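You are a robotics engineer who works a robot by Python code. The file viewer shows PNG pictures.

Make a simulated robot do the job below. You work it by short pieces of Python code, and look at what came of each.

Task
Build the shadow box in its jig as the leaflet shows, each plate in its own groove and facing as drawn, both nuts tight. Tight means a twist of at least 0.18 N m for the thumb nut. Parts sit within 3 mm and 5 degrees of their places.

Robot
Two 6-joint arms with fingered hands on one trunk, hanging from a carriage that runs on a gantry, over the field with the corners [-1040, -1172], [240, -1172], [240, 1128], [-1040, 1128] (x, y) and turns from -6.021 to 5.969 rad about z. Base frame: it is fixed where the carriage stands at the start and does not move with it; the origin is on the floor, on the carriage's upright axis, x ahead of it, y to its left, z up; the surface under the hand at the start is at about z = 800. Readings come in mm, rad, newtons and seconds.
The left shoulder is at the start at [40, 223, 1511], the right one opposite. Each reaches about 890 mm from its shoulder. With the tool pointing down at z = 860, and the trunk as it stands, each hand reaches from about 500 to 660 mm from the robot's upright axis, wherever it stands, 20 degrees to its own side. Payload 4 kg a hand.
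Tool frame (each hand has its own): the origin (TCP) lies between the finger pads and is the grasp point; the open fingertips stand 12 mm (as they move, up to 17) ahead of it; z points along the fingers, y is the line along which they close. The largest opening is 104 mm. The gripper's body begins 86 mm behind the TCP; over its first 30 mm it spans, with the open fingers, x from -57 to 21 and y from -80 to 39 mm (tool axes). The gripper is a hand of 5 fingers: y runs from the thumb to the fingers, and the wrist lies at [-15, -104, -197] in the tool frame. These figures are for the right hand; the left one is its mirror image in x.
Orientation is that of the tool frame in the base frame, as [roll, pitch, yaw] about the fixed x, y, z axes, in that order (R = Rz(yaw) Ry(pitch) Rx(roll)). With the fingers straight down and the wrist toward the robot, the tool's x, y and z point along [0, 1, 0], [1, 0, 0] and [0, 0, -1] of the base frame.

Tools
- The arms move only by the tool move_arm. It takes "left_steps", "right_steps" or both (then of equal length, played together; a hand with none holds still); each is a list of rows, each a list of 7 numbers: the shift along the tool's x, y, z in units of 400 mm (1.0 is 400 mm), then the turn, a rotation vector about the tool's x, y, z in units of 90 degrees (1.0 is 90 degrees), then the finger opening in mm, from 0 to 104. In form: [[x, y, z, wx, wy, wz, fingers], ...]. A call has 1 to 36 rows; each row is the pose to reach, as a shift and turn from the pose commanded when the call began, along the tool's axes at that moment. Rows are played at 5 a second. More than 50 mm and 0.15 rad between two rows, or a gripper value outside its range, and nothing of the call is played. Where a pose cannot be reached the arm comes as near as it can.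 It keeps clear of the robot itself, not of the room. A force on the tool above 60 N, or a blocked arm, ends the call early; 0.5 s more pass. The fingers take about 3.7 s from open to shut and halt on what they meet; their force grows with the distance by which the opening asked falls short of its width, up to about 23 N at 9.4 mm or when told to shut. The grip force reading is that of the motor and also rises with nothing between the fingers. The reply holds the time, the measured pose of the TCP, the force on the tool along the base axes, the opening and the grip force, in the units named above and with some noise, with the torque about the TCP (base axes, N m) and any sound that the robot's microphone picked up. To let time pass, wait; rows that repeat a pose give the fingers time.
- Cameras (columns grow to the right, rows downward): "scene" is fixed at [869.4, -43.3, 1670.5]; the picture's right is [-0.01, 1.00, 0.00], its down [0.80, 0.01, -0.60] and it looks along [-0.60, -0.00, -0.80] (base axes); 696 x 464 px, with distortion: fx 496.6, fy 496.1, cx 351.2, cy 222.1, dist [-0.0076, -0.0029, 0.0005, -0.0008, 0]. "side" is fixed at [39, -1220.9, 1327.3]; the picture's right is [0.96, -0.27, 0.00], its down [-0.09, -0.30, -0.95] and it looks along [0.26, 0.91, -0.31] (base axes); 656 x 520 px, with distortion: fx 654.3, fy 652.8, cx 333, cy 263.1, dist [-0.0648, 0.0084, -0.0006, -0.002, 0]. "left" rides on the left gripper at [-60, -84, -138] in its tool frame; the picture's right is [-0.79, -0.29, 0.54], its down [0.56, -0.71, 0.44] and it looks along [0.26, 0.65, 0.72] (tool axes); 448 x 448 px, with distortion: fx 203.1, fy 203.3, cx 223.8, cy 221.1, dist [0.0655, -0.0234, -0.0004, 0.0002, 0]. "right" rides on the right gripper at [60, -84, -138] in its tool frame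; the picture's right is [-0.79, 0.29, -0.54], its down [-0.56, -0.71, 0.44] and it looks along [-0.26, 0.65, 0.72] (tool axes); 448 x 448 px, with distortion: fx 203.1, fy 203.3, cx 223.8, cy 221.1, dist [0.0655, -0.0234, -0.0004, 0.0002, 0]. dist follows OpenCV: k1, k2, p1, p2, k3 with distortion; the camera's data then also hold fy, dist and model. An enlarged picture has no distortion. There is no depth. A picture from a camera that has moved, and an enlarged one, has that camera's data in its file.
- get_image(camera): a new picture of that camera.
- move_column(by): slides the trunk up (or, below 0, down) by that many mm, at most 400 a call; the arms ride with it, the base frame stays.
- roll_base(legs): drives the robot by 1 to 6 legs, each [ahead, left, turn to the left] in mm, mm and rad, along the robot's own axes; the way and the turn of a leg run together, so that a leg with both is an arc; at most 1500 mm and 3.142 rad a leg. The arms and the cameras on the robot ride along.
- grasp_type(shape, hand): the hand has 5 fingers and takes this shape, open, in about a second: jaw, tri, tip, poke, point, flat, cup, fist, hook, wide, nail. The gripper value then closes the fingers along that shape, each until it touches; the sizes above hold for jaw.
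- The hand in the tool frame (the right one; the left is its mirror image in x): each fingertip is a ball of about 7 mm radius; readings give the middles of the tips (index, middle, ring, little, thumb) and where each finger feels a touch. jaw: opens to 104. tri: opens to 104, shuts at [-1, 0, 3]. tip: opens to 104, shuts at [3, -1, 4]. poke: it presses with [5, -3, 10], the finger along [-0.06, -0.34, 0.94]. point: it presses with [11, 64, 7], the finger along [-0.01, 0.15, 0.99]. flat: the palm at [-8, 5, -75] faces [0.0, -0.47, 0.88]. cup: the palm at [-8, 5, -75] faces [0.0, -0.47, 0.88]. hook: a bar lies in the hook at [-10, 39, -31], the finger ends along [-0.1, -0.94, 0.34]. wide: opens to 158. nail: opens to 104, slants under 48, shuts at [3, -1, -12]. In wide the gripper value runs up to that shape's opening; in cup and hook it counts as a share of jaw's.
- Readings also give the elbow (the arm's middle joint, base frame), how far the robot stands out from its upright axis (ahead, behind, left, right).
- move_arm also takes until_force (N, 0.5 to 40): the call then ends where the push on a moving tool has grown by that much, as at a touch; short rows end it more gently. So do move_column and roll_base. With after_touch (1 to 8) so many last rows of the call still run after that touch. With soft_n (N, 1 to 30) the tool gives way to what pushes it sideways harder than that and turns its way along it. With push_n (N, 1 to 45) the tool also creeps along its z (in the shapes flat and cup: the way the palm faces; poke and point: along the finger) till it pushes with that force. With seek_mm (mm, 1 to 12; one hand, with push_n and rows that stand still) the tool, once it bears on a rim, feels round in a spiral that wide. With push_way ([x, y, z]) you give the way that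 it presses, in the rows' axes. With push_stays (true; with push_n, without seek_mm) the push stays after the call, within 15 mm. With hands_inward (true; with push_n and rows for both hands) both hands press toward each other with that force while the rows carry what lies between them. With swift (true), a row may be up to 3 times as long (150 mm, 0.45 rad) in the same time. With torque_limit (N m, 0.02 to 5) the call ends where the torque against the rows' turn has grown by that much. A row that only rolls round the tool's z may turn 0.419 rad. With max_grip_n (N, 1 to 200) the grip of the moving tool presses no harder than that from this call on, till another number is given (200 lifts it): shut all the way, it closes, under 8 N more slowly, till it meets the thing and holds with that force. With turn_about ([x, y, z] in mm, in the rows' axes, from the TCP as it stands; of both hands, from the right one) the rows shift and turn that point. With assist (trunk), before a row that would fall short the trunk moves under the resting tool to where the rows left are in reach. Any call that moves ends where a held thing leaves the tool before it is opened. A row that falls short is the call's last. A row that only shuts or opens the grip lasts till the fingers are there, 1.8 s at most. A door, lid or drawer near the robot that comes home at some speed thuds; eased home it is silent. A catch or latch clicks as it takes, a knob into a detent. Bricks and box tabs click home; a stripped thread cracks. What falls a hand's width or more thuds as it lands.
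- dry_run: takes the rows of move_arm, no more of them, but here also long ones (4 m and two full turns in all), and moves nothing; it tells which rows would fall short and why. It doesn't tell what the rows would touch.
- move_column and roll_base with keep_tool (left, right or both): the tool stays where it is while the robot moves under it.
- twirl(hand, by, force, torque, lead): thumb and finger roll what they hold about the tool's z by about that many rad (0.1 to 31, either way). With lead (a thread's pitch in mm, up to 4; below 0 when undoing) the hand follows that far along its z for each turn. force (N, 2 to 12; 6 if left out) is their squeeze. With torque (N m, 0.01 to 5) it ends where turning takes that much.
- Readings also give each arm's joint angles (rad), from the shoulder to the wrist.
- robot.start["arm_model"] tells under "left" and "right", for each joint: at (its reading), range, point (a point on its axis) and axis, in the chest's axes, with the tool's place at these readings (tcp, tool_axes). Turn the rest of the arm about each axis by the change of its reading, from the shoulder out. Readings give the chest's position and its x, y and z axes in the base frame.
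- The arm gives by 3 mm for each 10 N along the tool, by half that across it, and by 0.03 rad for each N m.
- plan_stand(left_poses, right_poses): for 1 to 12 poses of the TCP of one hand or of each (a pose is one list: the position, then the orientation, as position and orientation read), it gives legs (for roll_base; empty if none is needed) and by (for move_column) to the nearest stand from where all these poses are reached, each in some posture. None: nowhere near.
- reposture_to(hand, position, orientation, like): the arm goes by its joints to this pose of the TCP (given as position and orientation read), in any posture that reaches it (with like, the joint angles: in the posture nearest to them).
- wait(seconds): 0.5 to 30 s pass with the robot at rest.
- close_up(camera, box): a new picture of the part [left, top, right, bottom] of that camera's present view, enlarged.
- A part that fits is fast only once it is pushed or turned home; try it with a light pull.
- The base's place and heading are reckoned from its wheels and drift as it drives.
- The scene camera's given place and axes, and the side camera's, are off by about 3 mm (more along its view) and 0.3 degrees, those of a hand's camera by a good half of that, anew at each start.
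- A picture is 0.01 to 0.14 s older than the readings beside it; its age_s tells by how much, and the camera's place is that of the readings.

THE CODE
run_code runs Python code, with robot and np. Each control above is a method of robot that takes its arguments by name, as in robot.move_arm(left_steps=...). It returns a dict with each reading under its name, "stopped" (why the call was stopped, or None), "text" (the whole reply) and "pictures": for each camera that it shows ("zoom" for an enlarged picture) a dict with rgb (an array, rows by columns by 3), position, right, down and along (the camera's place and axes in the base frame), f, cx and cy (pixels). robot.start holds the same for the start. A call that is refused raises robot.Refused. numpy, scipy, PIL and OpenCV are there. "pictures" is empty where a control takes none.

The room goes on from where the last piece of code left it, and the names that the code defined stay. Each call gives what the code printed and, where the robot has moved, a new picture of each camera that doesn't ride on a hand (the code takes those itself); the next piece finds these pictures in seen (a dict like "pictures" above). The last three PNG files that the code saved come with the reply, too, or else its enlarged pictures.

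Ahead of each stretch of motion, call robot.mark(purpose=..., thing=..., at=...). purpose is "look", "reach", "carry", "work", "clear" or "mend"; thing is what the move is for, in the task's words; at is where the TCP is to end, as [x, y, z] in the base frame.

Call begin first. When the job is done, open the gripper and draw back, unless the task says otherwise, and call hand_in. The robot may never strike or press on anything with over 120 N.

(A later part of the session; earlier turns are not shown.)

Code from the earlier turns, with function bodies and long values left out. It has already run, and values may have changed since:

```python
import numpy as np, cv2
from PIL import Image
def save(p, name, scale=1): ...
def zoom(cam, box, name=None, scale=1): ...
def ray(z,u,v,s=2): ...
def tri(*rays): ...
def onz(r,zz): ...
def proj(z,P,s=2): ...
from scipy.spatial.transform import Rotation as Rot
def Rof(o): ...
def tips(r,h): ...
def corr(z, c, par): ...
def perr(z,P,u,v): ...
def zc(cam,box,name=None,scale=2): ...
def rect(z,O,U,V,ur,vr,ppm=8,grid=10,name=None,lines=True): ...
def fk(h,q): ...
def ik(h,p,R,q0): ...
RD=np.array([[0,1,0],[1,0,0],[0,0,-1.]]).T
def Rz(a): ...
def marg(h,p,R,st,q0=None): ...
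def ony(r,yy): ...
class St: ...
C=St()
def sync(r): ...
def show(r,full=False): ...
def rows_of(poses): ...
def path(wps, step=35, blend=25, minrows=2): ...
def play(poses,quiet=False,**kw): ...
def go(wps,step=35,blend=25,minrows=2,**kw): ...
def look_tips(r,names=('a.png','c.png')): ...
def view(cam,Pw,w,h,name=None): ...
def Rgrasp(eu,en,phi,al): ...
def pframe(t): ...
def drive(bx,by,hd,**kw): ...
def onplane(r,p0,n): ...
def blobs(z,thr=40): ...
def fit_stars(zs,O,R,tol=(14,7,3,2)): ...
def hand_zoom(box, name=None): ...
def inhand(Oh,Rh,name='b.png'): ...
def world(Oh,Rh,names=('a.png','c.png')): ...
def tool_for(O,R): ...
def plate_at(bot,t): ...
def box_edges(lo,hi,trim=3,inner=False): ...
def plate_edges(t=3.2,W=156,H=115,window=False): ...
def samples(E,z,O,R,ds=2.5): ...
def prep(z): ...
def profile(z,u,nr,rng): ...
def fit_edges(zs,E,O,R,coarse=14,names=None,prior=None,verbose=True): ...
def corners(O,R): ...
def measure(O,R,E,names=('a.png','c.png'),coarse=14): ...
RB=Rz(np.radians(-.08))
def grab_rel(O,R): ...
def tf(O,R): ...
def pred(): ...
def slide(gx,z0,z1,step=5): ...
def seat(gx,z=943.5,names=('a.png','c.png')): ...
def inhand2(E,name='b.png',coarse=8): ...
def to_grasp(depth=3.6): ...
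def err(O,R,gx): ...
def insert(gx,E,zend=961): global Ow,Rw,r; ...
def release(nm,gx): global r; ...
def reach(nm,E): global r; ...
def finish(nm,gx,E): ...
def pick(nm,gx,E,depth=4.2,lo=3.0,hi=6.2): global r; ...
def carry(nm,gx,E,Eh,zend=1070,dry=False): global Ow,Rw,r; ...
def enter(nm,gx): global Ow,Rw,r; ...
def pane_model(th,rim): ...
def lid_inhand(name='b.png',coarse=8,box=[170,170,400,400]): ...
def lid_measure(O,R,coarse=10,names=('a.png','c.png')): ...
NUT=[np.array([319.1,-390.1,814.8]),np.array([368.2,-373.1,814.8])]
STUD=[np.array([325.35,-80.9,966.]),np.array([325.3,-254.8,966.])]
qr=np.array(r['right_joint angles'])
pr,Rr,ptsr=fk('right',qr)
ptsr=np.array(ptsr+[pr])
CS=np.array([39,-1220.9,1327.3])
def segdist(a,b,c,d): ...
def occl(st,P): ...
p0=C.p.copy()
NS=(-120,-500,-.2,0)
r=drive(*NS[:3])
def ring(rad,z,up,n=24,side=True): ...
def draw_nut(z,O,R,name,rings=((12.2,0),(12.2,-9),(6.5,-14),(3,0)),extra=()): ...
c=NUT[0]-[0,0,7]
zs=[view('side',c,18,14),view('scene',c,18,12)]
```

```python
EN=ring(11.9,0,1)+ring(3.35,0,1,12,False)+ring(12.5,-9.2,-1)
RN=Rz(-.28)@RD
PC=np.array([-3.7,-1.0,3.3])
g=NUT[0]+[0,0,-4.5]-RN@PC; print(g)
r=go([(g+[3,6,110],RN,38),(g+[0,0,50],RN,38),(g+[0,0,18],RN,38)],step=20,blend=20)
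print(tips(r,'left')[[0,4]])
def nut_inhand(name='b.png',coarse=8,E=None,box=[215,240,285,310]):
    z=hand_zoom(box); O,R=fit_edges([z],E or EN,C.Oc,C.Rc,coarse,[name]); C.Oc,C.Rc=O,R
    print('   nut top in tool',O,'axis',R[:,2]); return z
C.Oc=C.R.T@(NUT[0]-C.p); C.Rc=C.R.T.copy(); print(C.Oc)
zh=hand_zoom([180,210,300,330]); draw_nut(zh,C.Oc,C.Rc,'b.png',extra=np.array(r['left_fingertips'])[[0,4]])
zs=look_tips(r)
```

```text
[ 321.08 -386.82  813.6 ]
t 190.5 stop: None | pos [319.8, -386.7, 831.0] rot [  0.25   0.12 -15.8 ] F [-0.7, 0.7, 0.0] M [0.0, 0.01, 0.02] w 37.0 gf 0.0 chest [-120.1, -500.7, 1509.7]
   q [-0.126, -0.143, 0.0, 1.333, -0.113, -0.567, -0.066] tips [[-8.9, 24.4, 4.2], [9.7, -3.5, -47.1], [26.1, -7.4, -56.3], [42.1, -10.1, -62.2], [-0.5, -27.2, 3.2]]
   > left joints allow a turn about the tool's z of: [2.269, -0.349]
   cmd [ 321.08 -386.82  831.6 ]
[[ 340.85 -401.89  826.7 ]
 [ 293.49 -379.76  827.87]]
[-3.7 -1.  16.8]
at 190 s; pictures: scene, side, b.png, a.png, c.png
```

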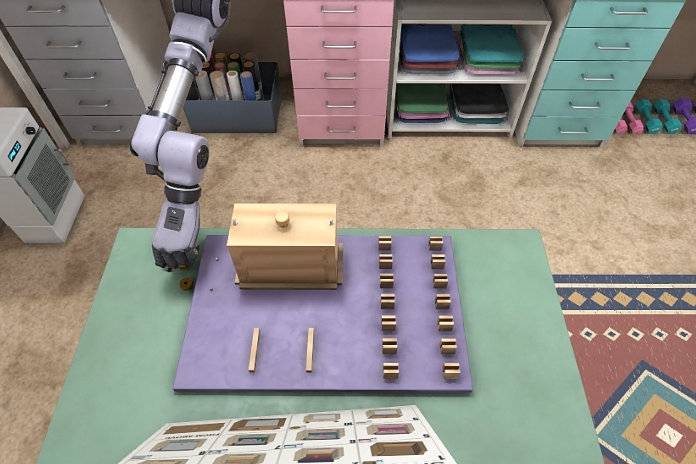

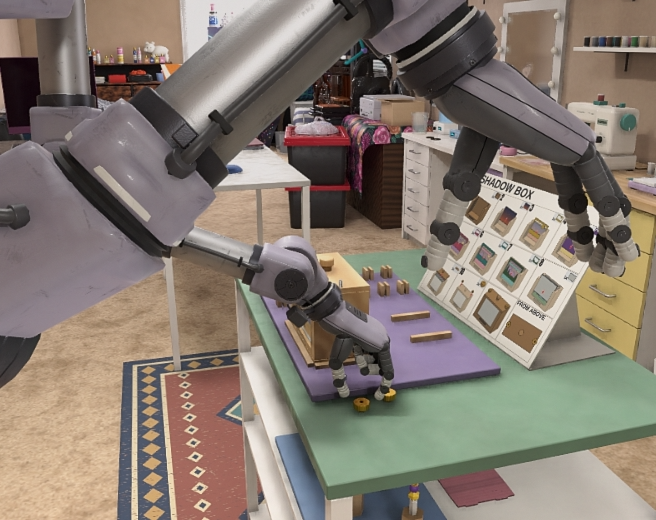

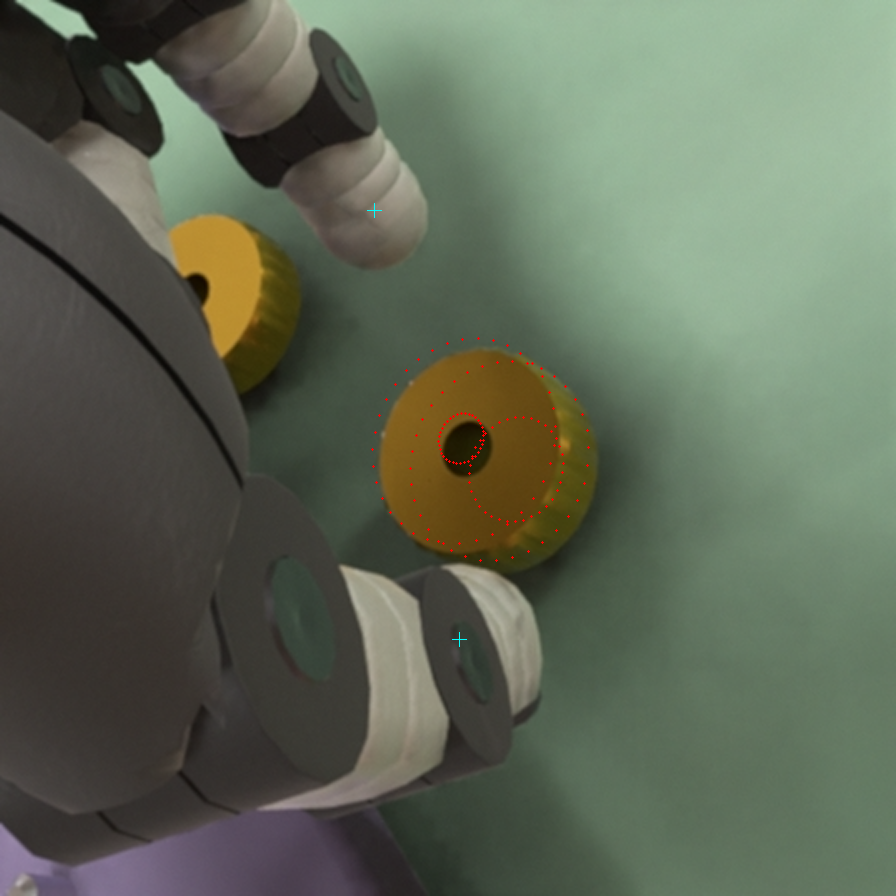

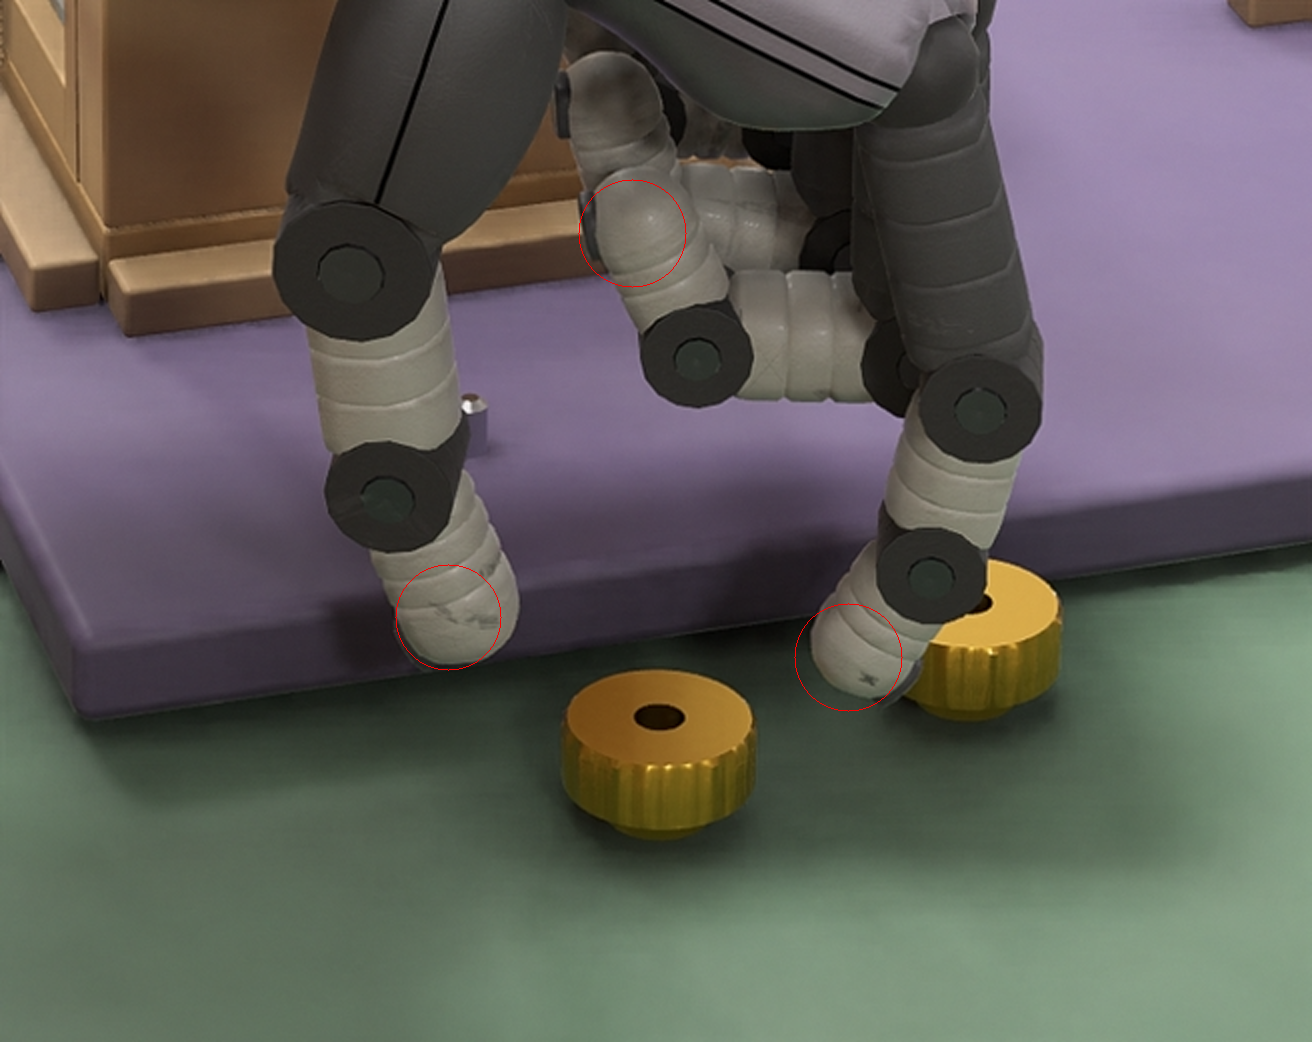

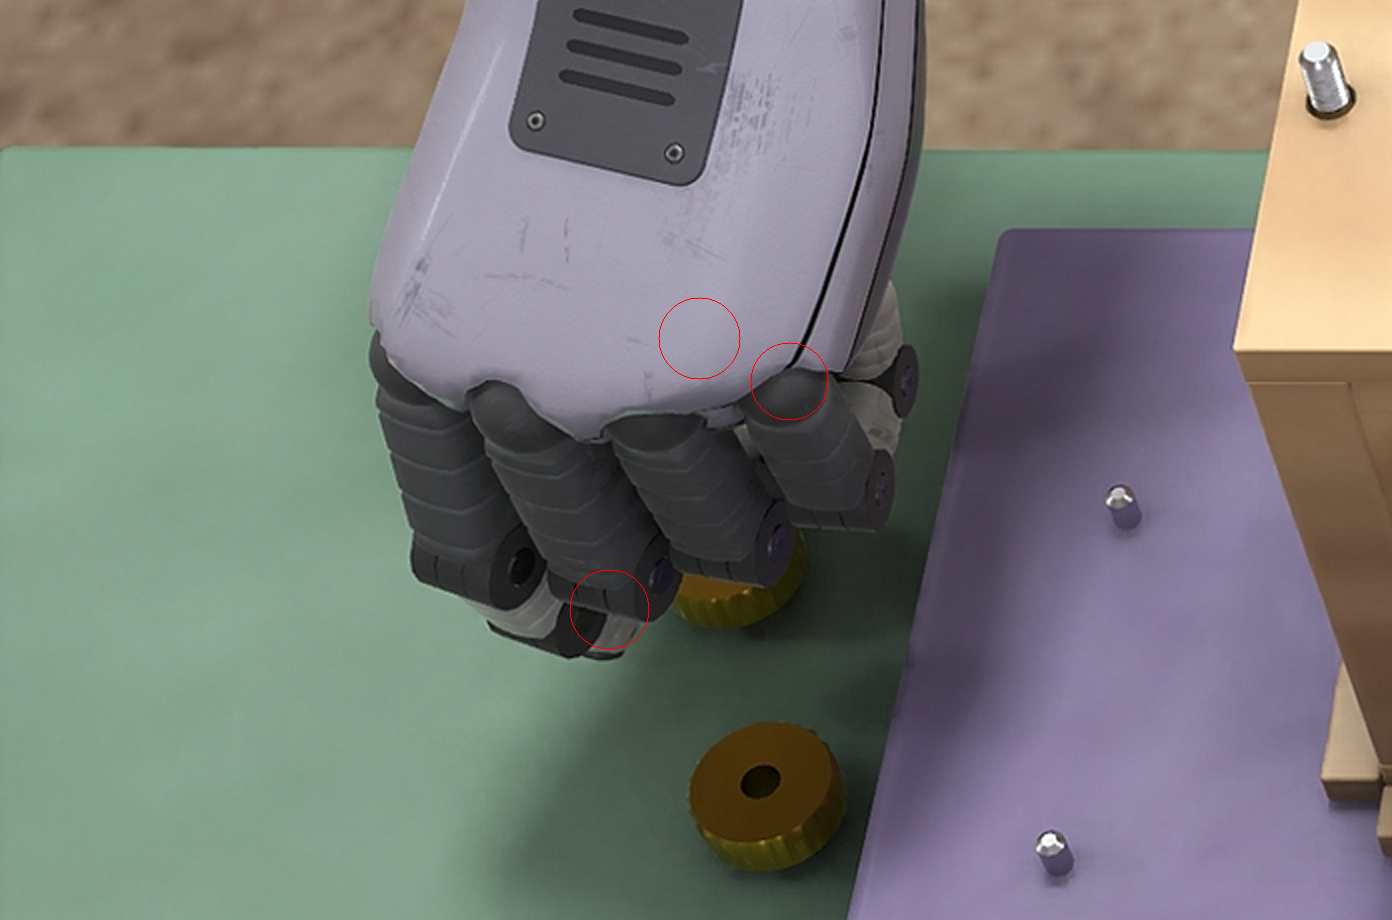

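```python
P=onz(ray(zh,467,448),16.6); print(P)
PC=np.array([-3.8,-1.6,3.4])
d=C.R@(P+[0,0,4.6]-PC); print(d); g=C.p+d
r=play(path([(g,RN,36)],step=9)+[(g,RN,10)]*2,max_grip_n=8)
C.Oc=P-C.R.T@d; print(C.Oc)
zh=hand_zoom([190,215,280,305]); draw_nut(zh,C.Oc,C.Rc,'b.png',extra=np.array(r['left_fingertips'])[[0,4]])
zs=[view('side',NUT[0],30,24)]; draw_nut(zs[0],NUT[0],np.eye(3),'a.png')
```

```text
[-4.02 -2.63 16.6 ]
[ -1.05   0.07 -17.8 ]
t 193.0 stop: None | pos [319.5, -386.6, 815.4] rot [  0.23   0.   -15.8 ] F [-0.6, -0.1, 0.4] M [0.0, -0.01, -0.02] w 20.4 gf 8.6 chest [-120.1, -500.7, 1509.7]
   q [-0.101, -0.136, 0.0, 1.246, -0.12, -0.504, -0.049] tips [[-7.0, 15.1, 4.2], [9.4, -3.1, -54.3], [25.6, -6.9, -61.7], [42.0, -10.7, -66.7], [1.0, -17.5, 2.8]]
   > left_mean force: [-0.08, 0.13, 0.1]
   > left_touch: [[-5.9, 12.8, 4.8], -, -, -, [0.2, -11.8, 2.8]]
   > right_mean force: [-0.09, 0.11, -0.29]
   > left joints allow a turn about the tool's z of: [1.92, -0.175]
   cmd [ 320.04 -386.75  813.8 ]
[-3.8 -1.6 -1.2]
at 193 s; pictures: scene, side, b.png, a.png
```

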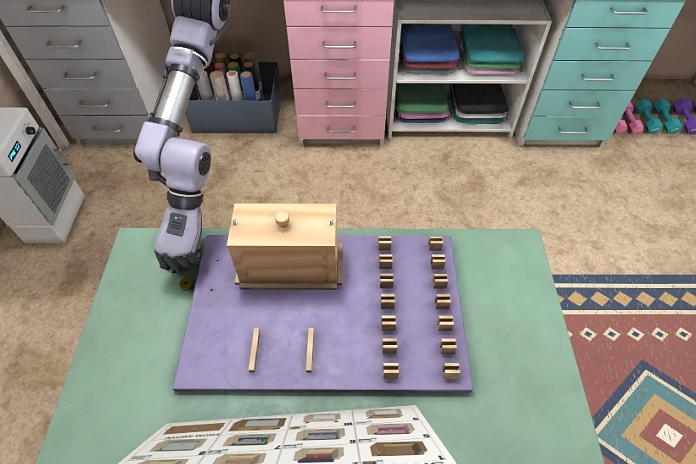

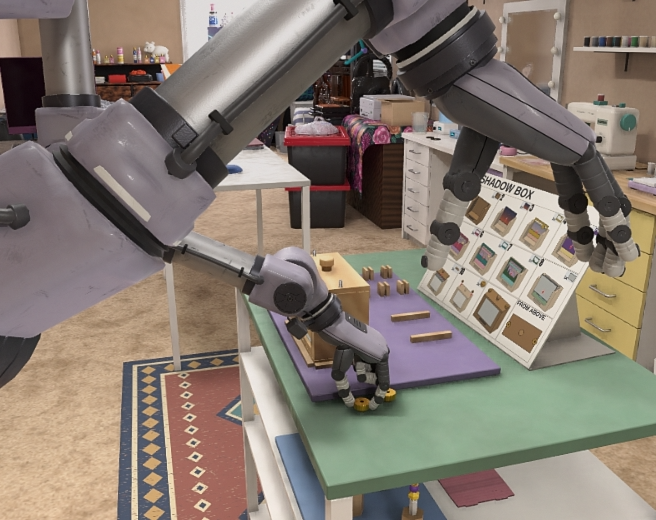

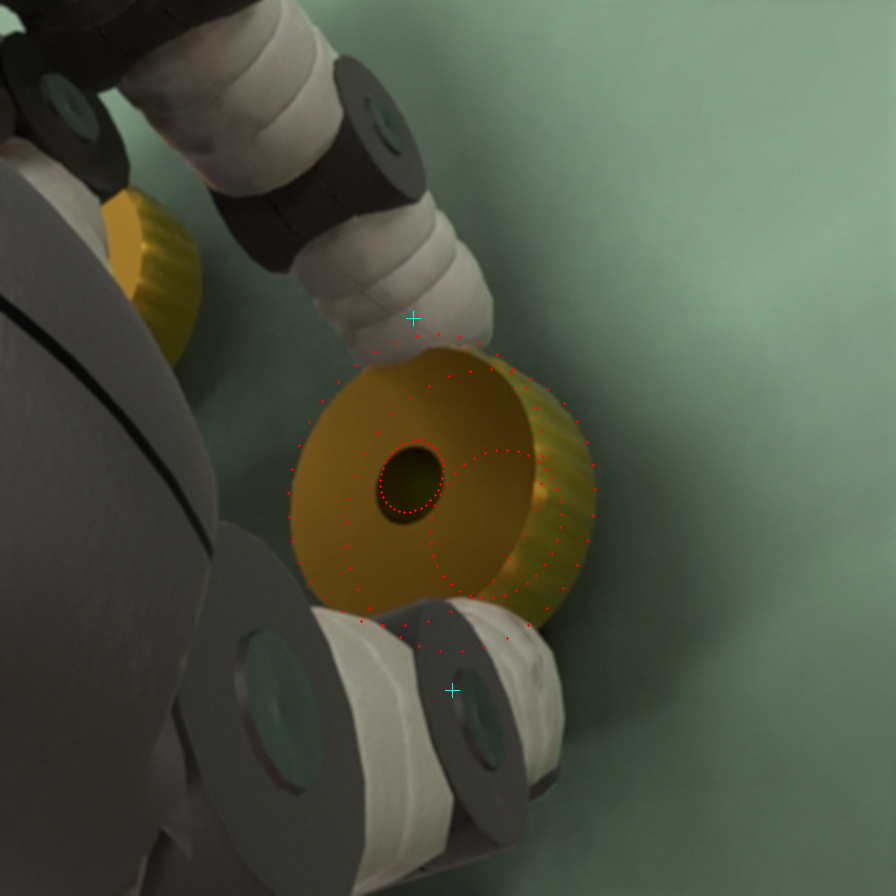

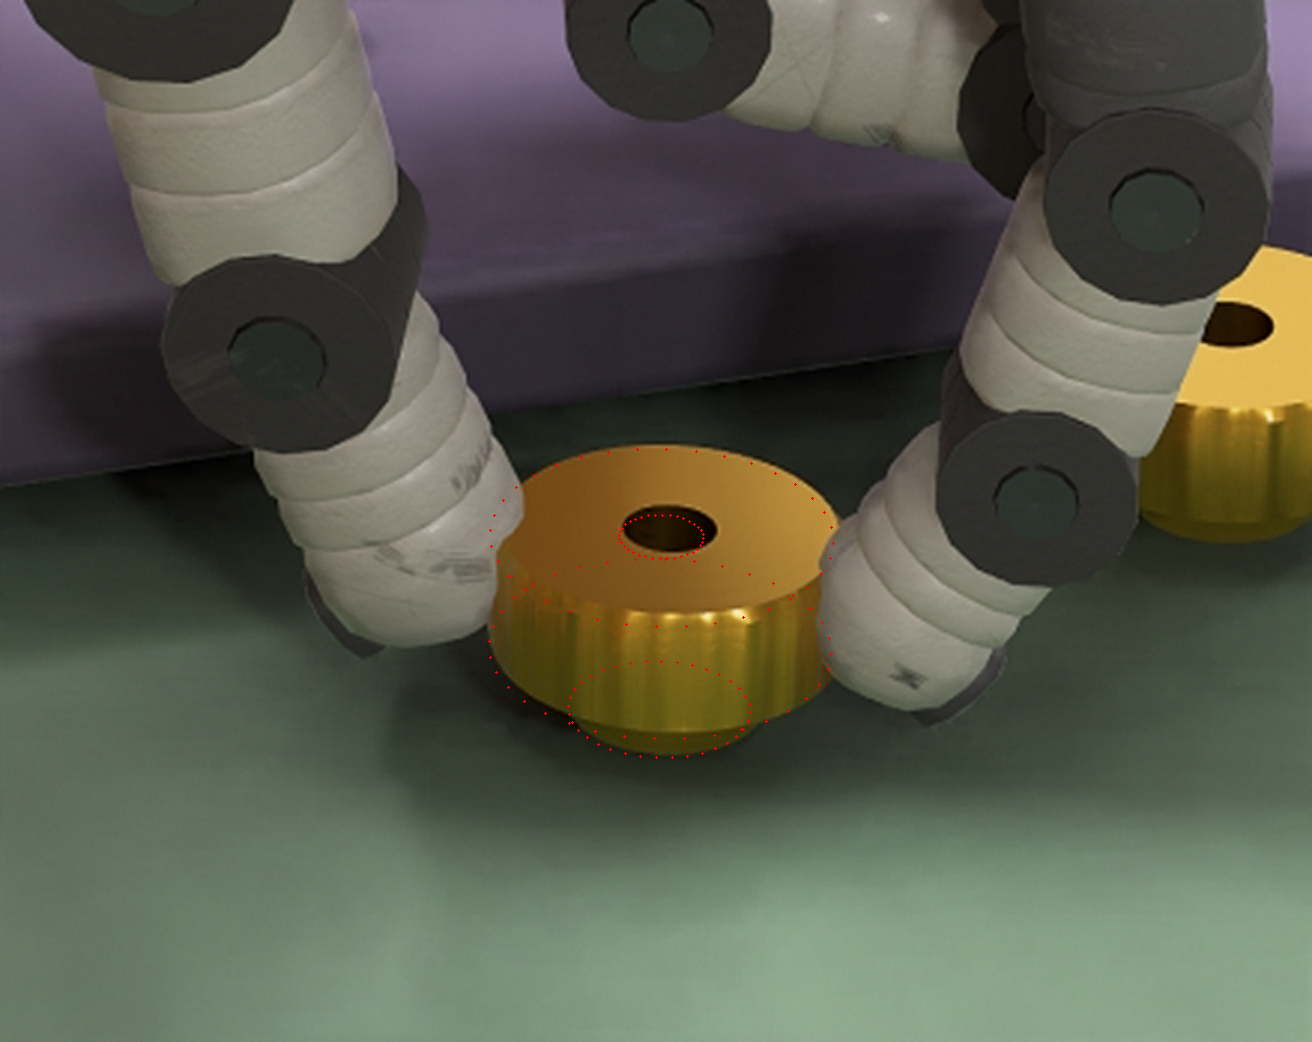

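```python
C.Oc=np.array([-3.6,-2.0,-0.8]); EN=ring(11.9,0,1,36)+ring(3.35,0,1,16,False)+ring(12.5,-9.2,-1,36)
zh=nut_inhand(coarse=4,box=[190,215,280,305])
C.Oh=np.array([-3.6,-2.0,-0.8]); C.Rh=C.R.T.copy()
SP=STUD[1]
robot.mark(purpose='carry',thing='thumb nut',at=[float(v) for v in tf(SP+[0,0,13],np.eye(3))[0]])
I3=np.eye(3)
r=play([(C.p+[0,0,h],RN,10) for h in (3,10,18,26)])
zh=nut_inhand(coarse=4,box=[190,215,280,305]); assert r['left_width']>17
r=go([(*tf([322,-372,930],I3),10),(*tf([324,-330,996],I3),10),(*tf([SP[0],SP[1]-6,998],I3),10),(*tf(SP+[0,0,20],I3),10)],step=24,blend=16)
def nut_measure(O,R,coarse=10,names=('a.png','c.png')):
    zs=[view('side',O-[0,0,10],30,24),view('scene',O-[0,0,10],30,20)]
    O,R=fit_edges(zs,EN,O,R,coarse,names); C.zs=zs
    print('   nut top',O,'axis',R[:,2],'bottom',O-14.1*R[:,2]); return O,R
Ow,Rw=nut_measure(*pred()); zh=nut_inhand(coarse=4,box=[190,215,290,315])
```

```text
edges [(112, 136)] med px 0.19 shift [0.71 0.42 0.54] turn [ 0.69 -0.61  0.15]
   nut top in tool [-2.89 -1.58 -0.26] axis [ 0.01  0.01 -1.  ]
t 194.2 stop: None | pos [320.4, -387.5, 839.7] rot [  0.23   0.   -15.8 ] F [0.6, -0.3, -0.4] M [0.0, -0.02, 0.04] w 19.6 gf 8.1 chest [-120.1, -500.7, 1509.7]
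   q [-0.136, -0.148, 0.0, 1.374, -0.112, -0.597, -0.073] tips [[-7.0, 15.1, 4.2], [10.1, -1.9, -57.6], [26.6, -4.5, -65.9], [43.3, -6.7, -69.1], [1.0, -17.5, 2.8]]
   > left_touch: [[-5.9, 11.5, 4.4], -, -, -, [-0.4, -12.2, 3.1]]
   > left joints allow a turn about the tool's z of: [2.443, -0.175]
   cmd [ 320.04 -386.75  839.8 ]
   edges [(108, 138)] med px 0.22 shift [-0.08  0.63  0.59] turn [ 0.43  0.9  -0.55]
   nut top in tool [-2.97 -0.96  0.32] axis [-0.    0.02 -1.  ]
t 197.3 stop: None | pos [326.7, -253.4, 986.8] rot [  0.25   0.12 -15.8 ] F [0.1, -0.6, -0.2] M [0.01, -0.02, 0.02] w 21.3 gf 7.8 chest [-120.1, -500.7, 1509.7]
   q [-0.298, 0.281, 0.0, 1.965, 0.243, -1.011, 0.037] tips [[-7.0, 15.1, 4.2], [10.1, -1.9, -57.6], [26.6, -4.5, -65.9], [43.3, -6.7, -69.1], [-1.0, -17.8, 3.1]]
   > left_touch: [[-7.8, 12.5, 4.1], -, -, -, [-0.5, -12.9, 3.1]]
   > left joints allow a turn about the tool's z of: [1.92, -2.269]
   cmd [ 328.22 -251.89  985.2 ]
   edges [(126, 140), (36, 140)] med px 0.33 shift [ 1.85 -0.6   0.12] turn [-0.52  1.71  3.17]
   nut top [ 327.15 -255.4   986.12] axis [0.03 0.01 1.  ] bottom [ 326.73 -255.54  972.03]
   edges [(98, 138)] med px 0.19 shift [-0.74 -0.65 -0.04] turn [ 0.16 -0.84 -0.94]
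   nut top in tool [-3.72 -1.6   0.28] axis [ 0.01  0.02 -1.  ]
at 197 s; pictures: scene, side, a.png, c.png, b.png
```

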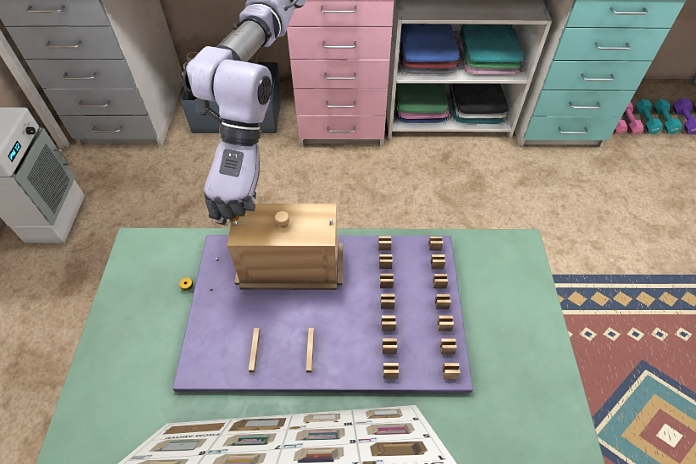

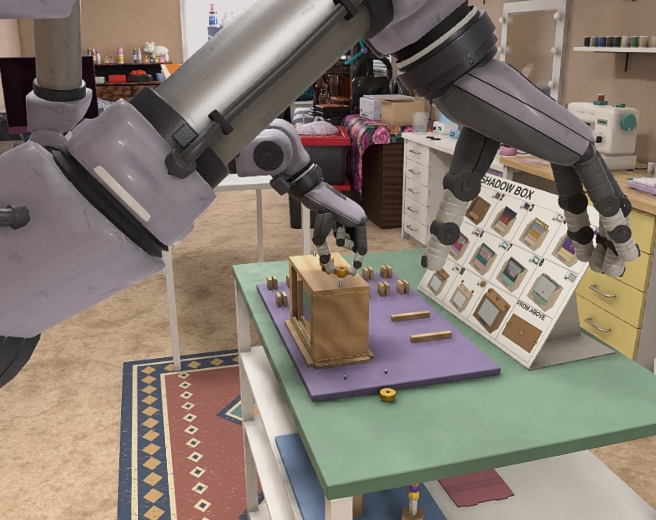

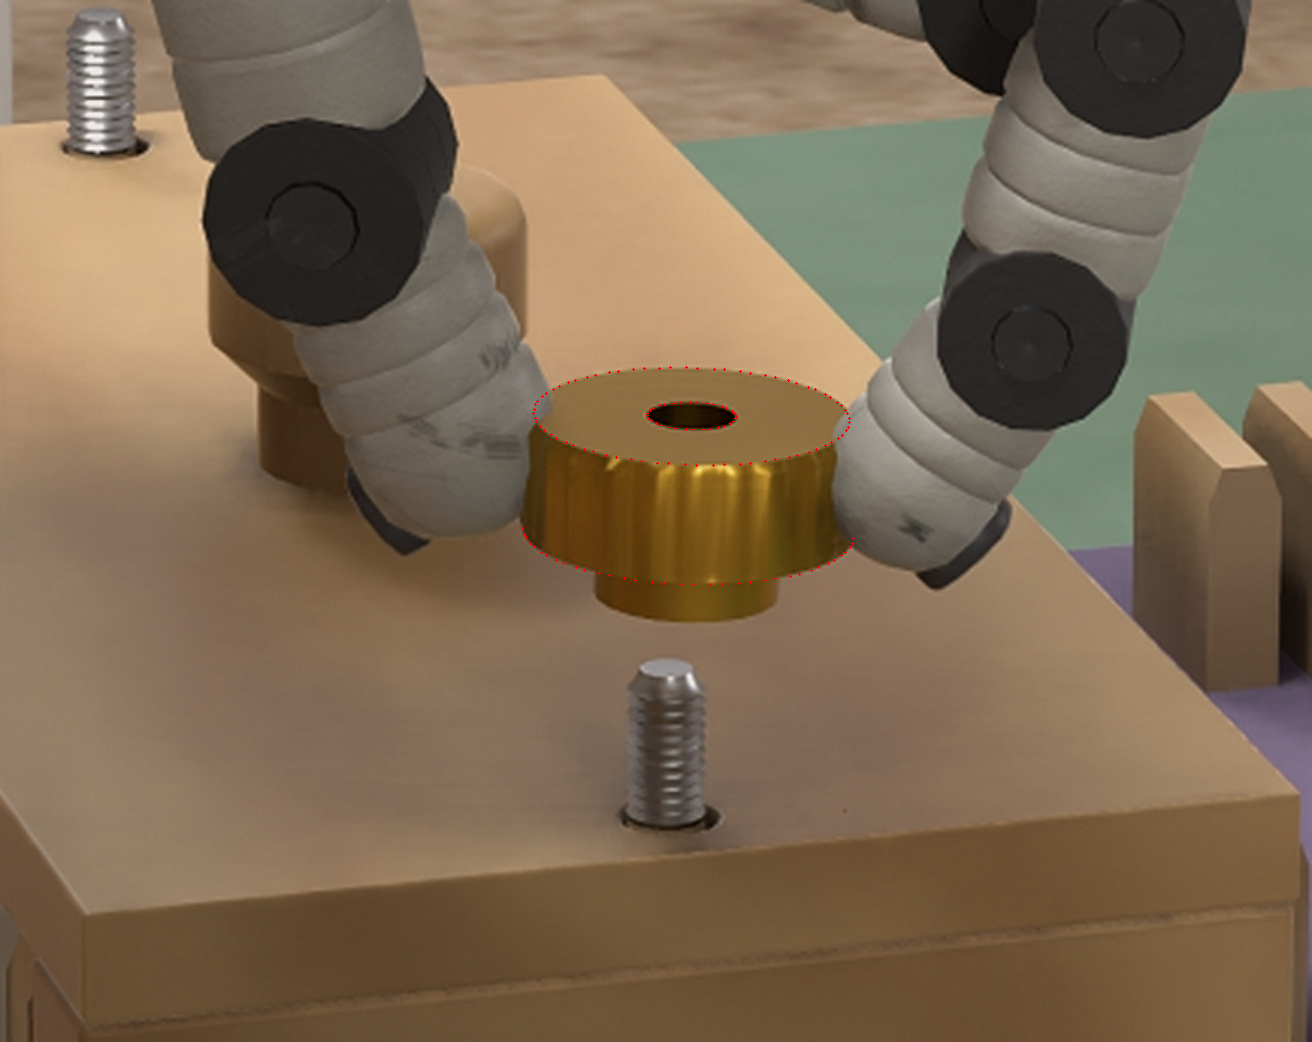

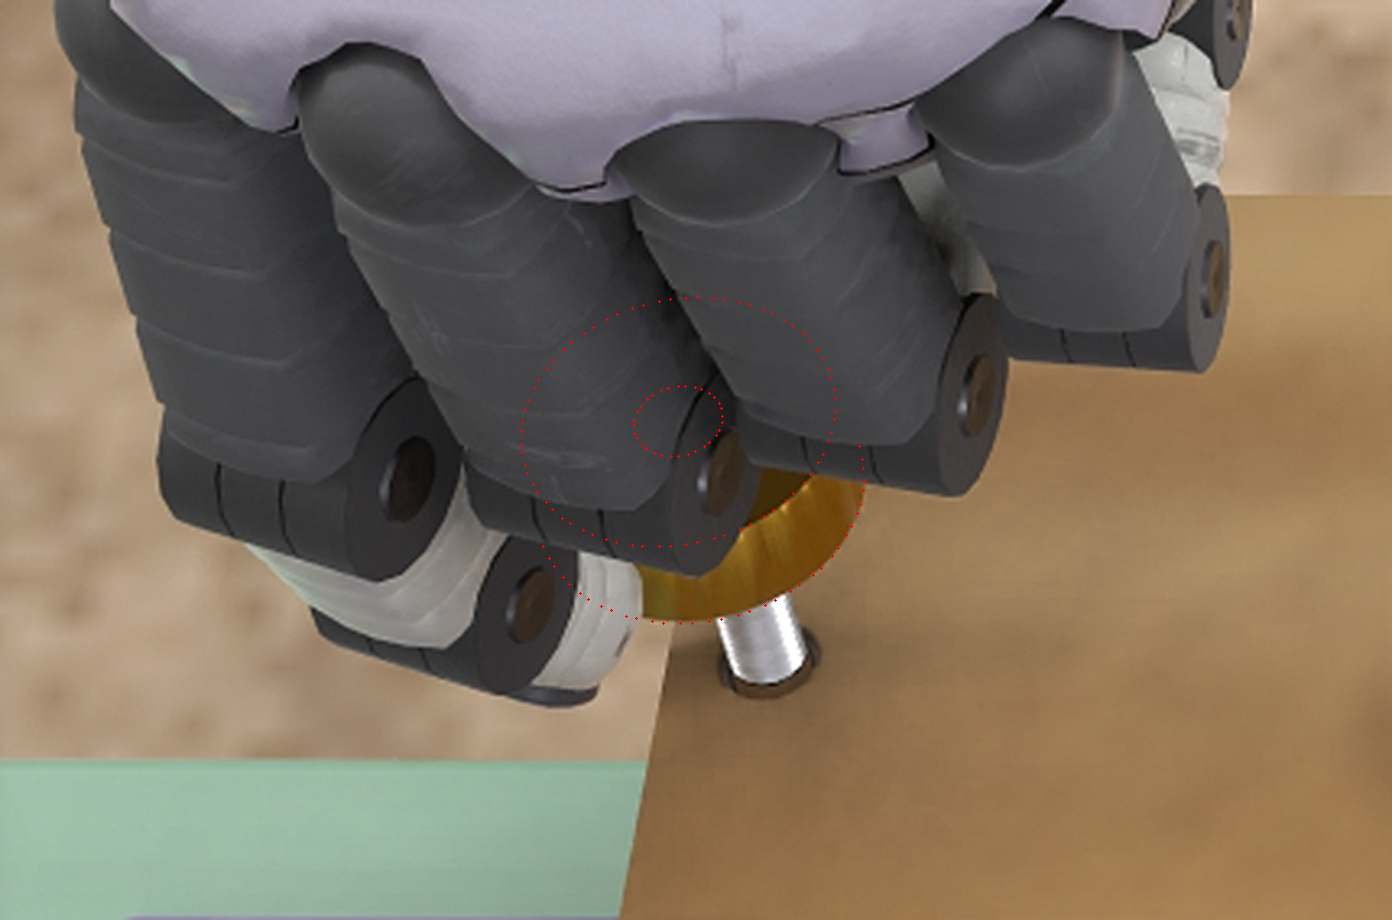

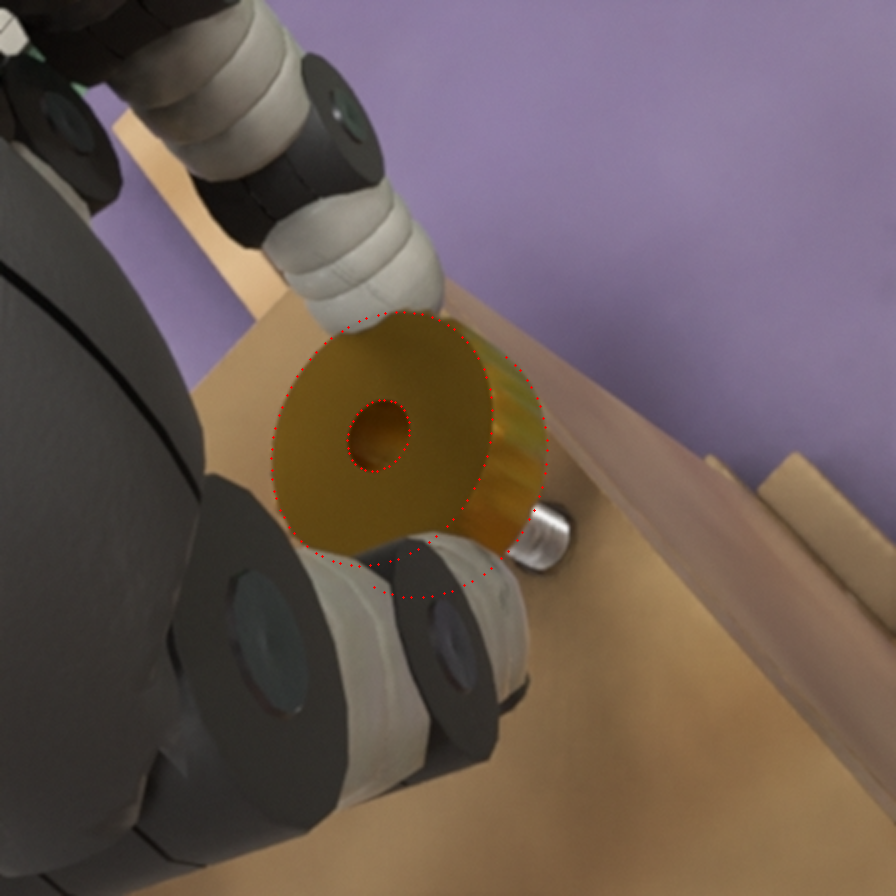

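```python
print('stud px',proj(C.zs[0],SP),proj(C.zs[1],SP-[0,0,12.6]))
grab_rel(Ow,Rw)
Rn=Rot.from_rotvec([.003,-.012,0]).as_matrix()@Rw
def at_bottom(b,R): return tf(np.array(b)+14.1*R[:,2],R)
r=play([(*at_bottom([SP[0],SP[1],z],Rn),10) for z in (970.5,968.5,967,965.5,964,962.5,961,959.5,958)],until_force=2.5)
Ow,Rw=nut_measure(*pred()); zh=nut_inhand(coarse=4,box=[190,215,290,315])
```

```text
stud px [664.79 666.05] [769.08 659.39]
t 200.1 stop: stopped in row 9 (left hand): the force on the tool changed by as much as was asked; the commanded pose now lies on the row's line, as far along as the tool got | pos [327.5, -251.8, 971.7] rot [  0.3   -0.77 -15.92] F [0.3, -1.1, -1.7] M [-0.02, 0.01, 0.0] w 22.1 gf 7.9 chest [-120.2, -500.8, 1509.7]
   q [-0.307, 0.265, 0.0, 1.927, 0.234, -0.951, 0.019] tips [[-7.0, 15.1, 4.2], [10.1, -1.9, -57.6], [26.6, -4.5, -65.9], [43.3, -6.7, -69.1], [-0.1, -18.1, 3.0]]
   > left_touch: [[-6.1, 11.5, 3.9], -, -, -, [0.1, -12.9, 3.9]]
   > left joints allow a turn about the tool's z of: [2.094, -2.443]
   > stopped in row 9 (left hand): the force on the tool changed by as much as was asked; the commanded pose now lies on the row's line, as far along as the tool got
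   cmd [ 327.5 -251.8  971.7]
   edges [(128, 140), (35, 140)] med px 0.31 shift [-0.94  0.55 -0.71] turn [ 0.44 -1.   -0.59]
   nut top [ 325.49 -254.76  971.88] axis [-0. -0.  1.] bottom [ 325.51 -254.75  957.78]
   edges [(103, 136)] med px 0.23 shift [ 0.15 -0.21 -0.19] turn [-0.49  0.86  1.36]
   nut top in tool [-3.57 -1.81  0.09] axis [-0.01  0.01 -1.  ]
at 200 s; pictures: scene, side, a.png, c.png, b.png
```

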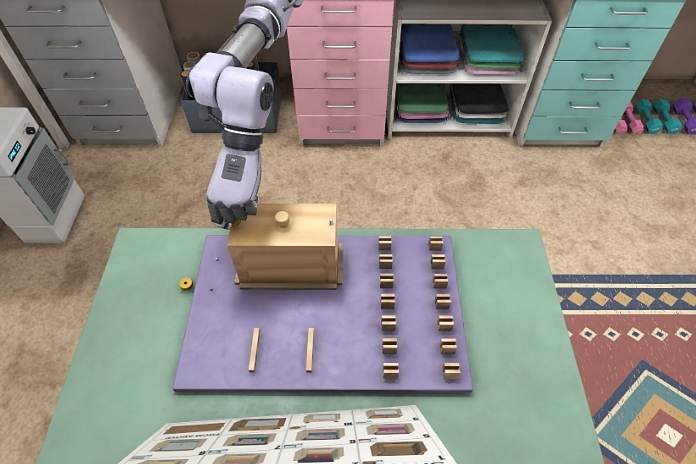

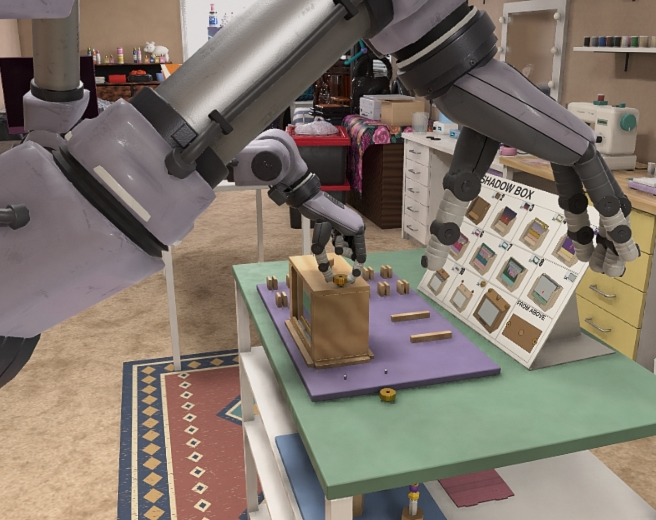

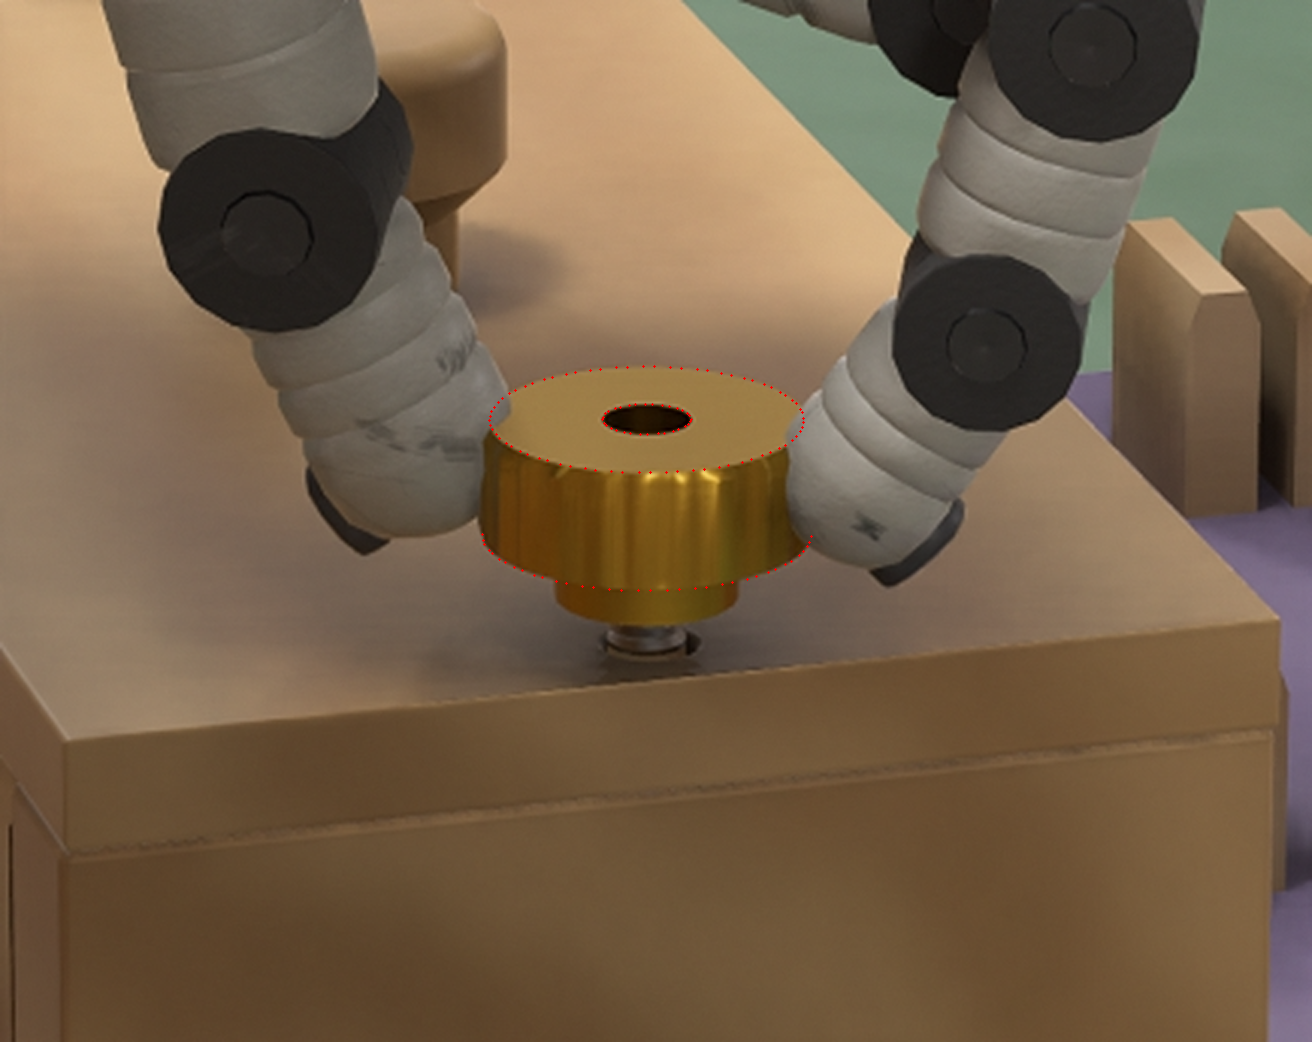

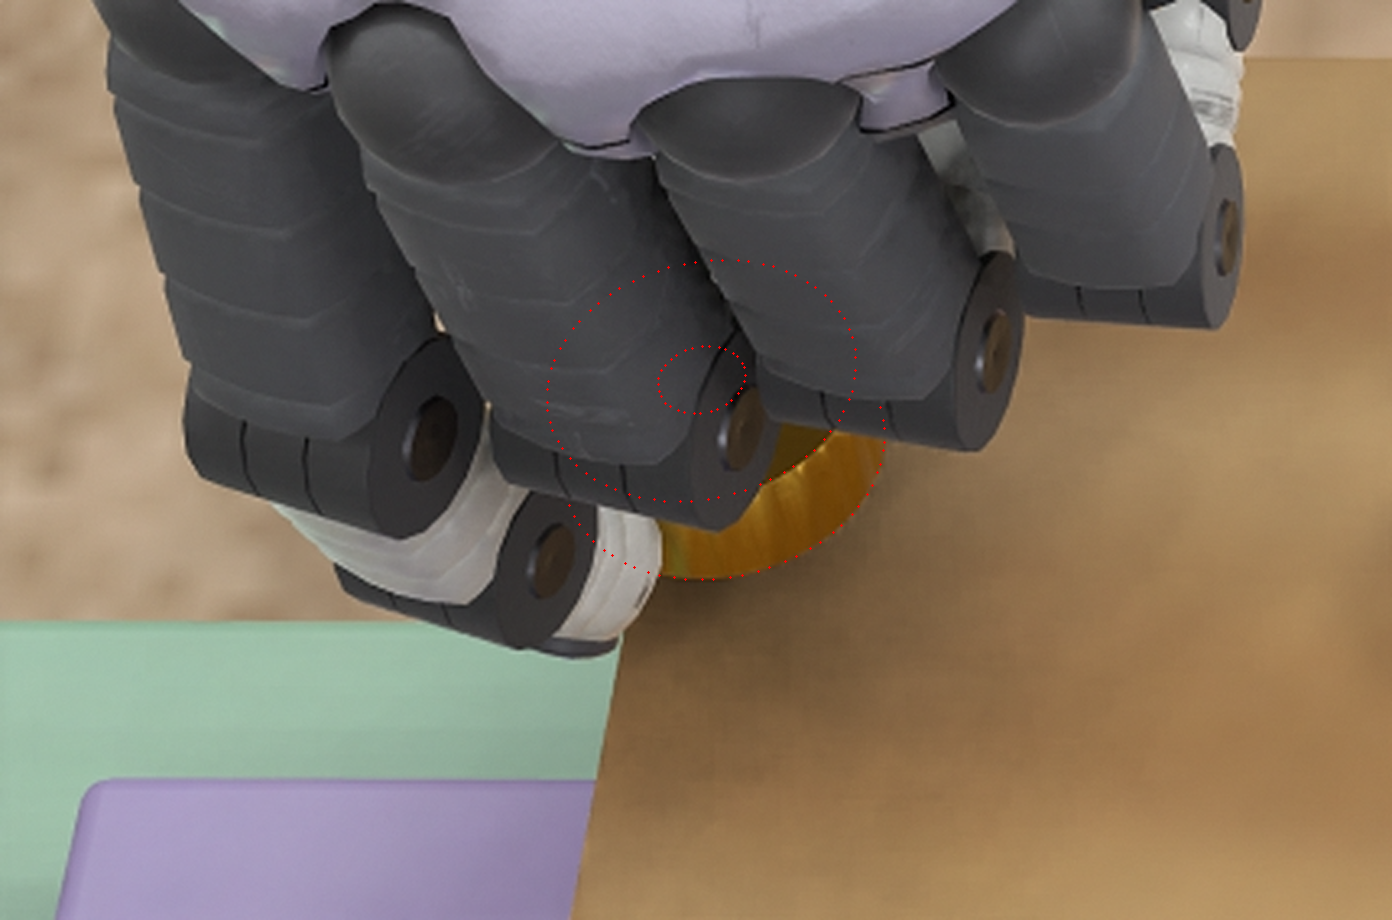

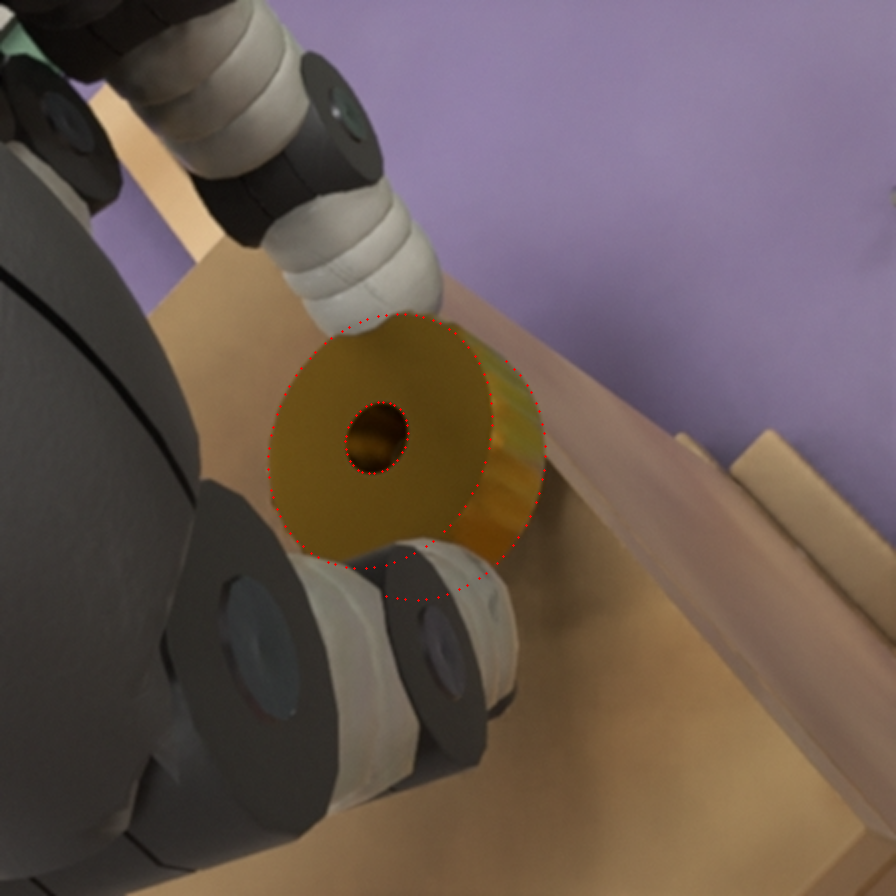

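```python
robot.mark(purpose='work',thing='thumb nut',at=[327.5,-251.8,967.5])
r=robot.twirl(hand='left',by=6.28,lead=1.0,torque=0.26); show(r); sync(r)
Ow,Rw=nut_measure(Ow-[0,0,1],I3); zh=nut_inhand(coarse=6,box=[190,215,290,315])
```

```text
t 226.2 stop: None | pos [324.4, -254.0, 970.9] rot [  1.19  -1.01 -15.75] F [0.0, 0.3, -0.3] M [0.01, 0.0, 0.01] w 29.9 gf 0.1 chest [-120.1, -500.7, 1509.7]
   q [-0.314, 0.243, 0.0, 1.93, 0.199, -0.946, 0.014] tips [[-6.8, 20.7, 4.4], [10.7, -4.4, -48.0], [26.4, -7.1, -56.3], [41.6, -8.6, -62.4], [0.3, -23.3, 2.6]]
   > left_mean force: [0.43, 0.34, 0.1]
   > right_mean force: [0.0, 0.19, -0.04]
   > fingers rolled: 6.283
   > strokes: 4
   edges [(131, 140), (31, 140)] med px 0.31 shift [-0.39  0.42  0.01] turn [ 0.16  0.05 -0.2 ]
   nut top [ 325.1  -254.34  970.89] axis [ 0. -0.  1.] bottom [ 325.08 -254.3   956.79]
   edges [(124, 136)] med px 0.3 shift [3.37 1.4  0.56] turn [-0.24 -1.03  0.39]
   nut top in tool [-0.2  -0.41  0.65] axis [ 0.01  0.01 -1.  ]
at 226 s; pictures: scene, side, a.png, c.png, b.png
```

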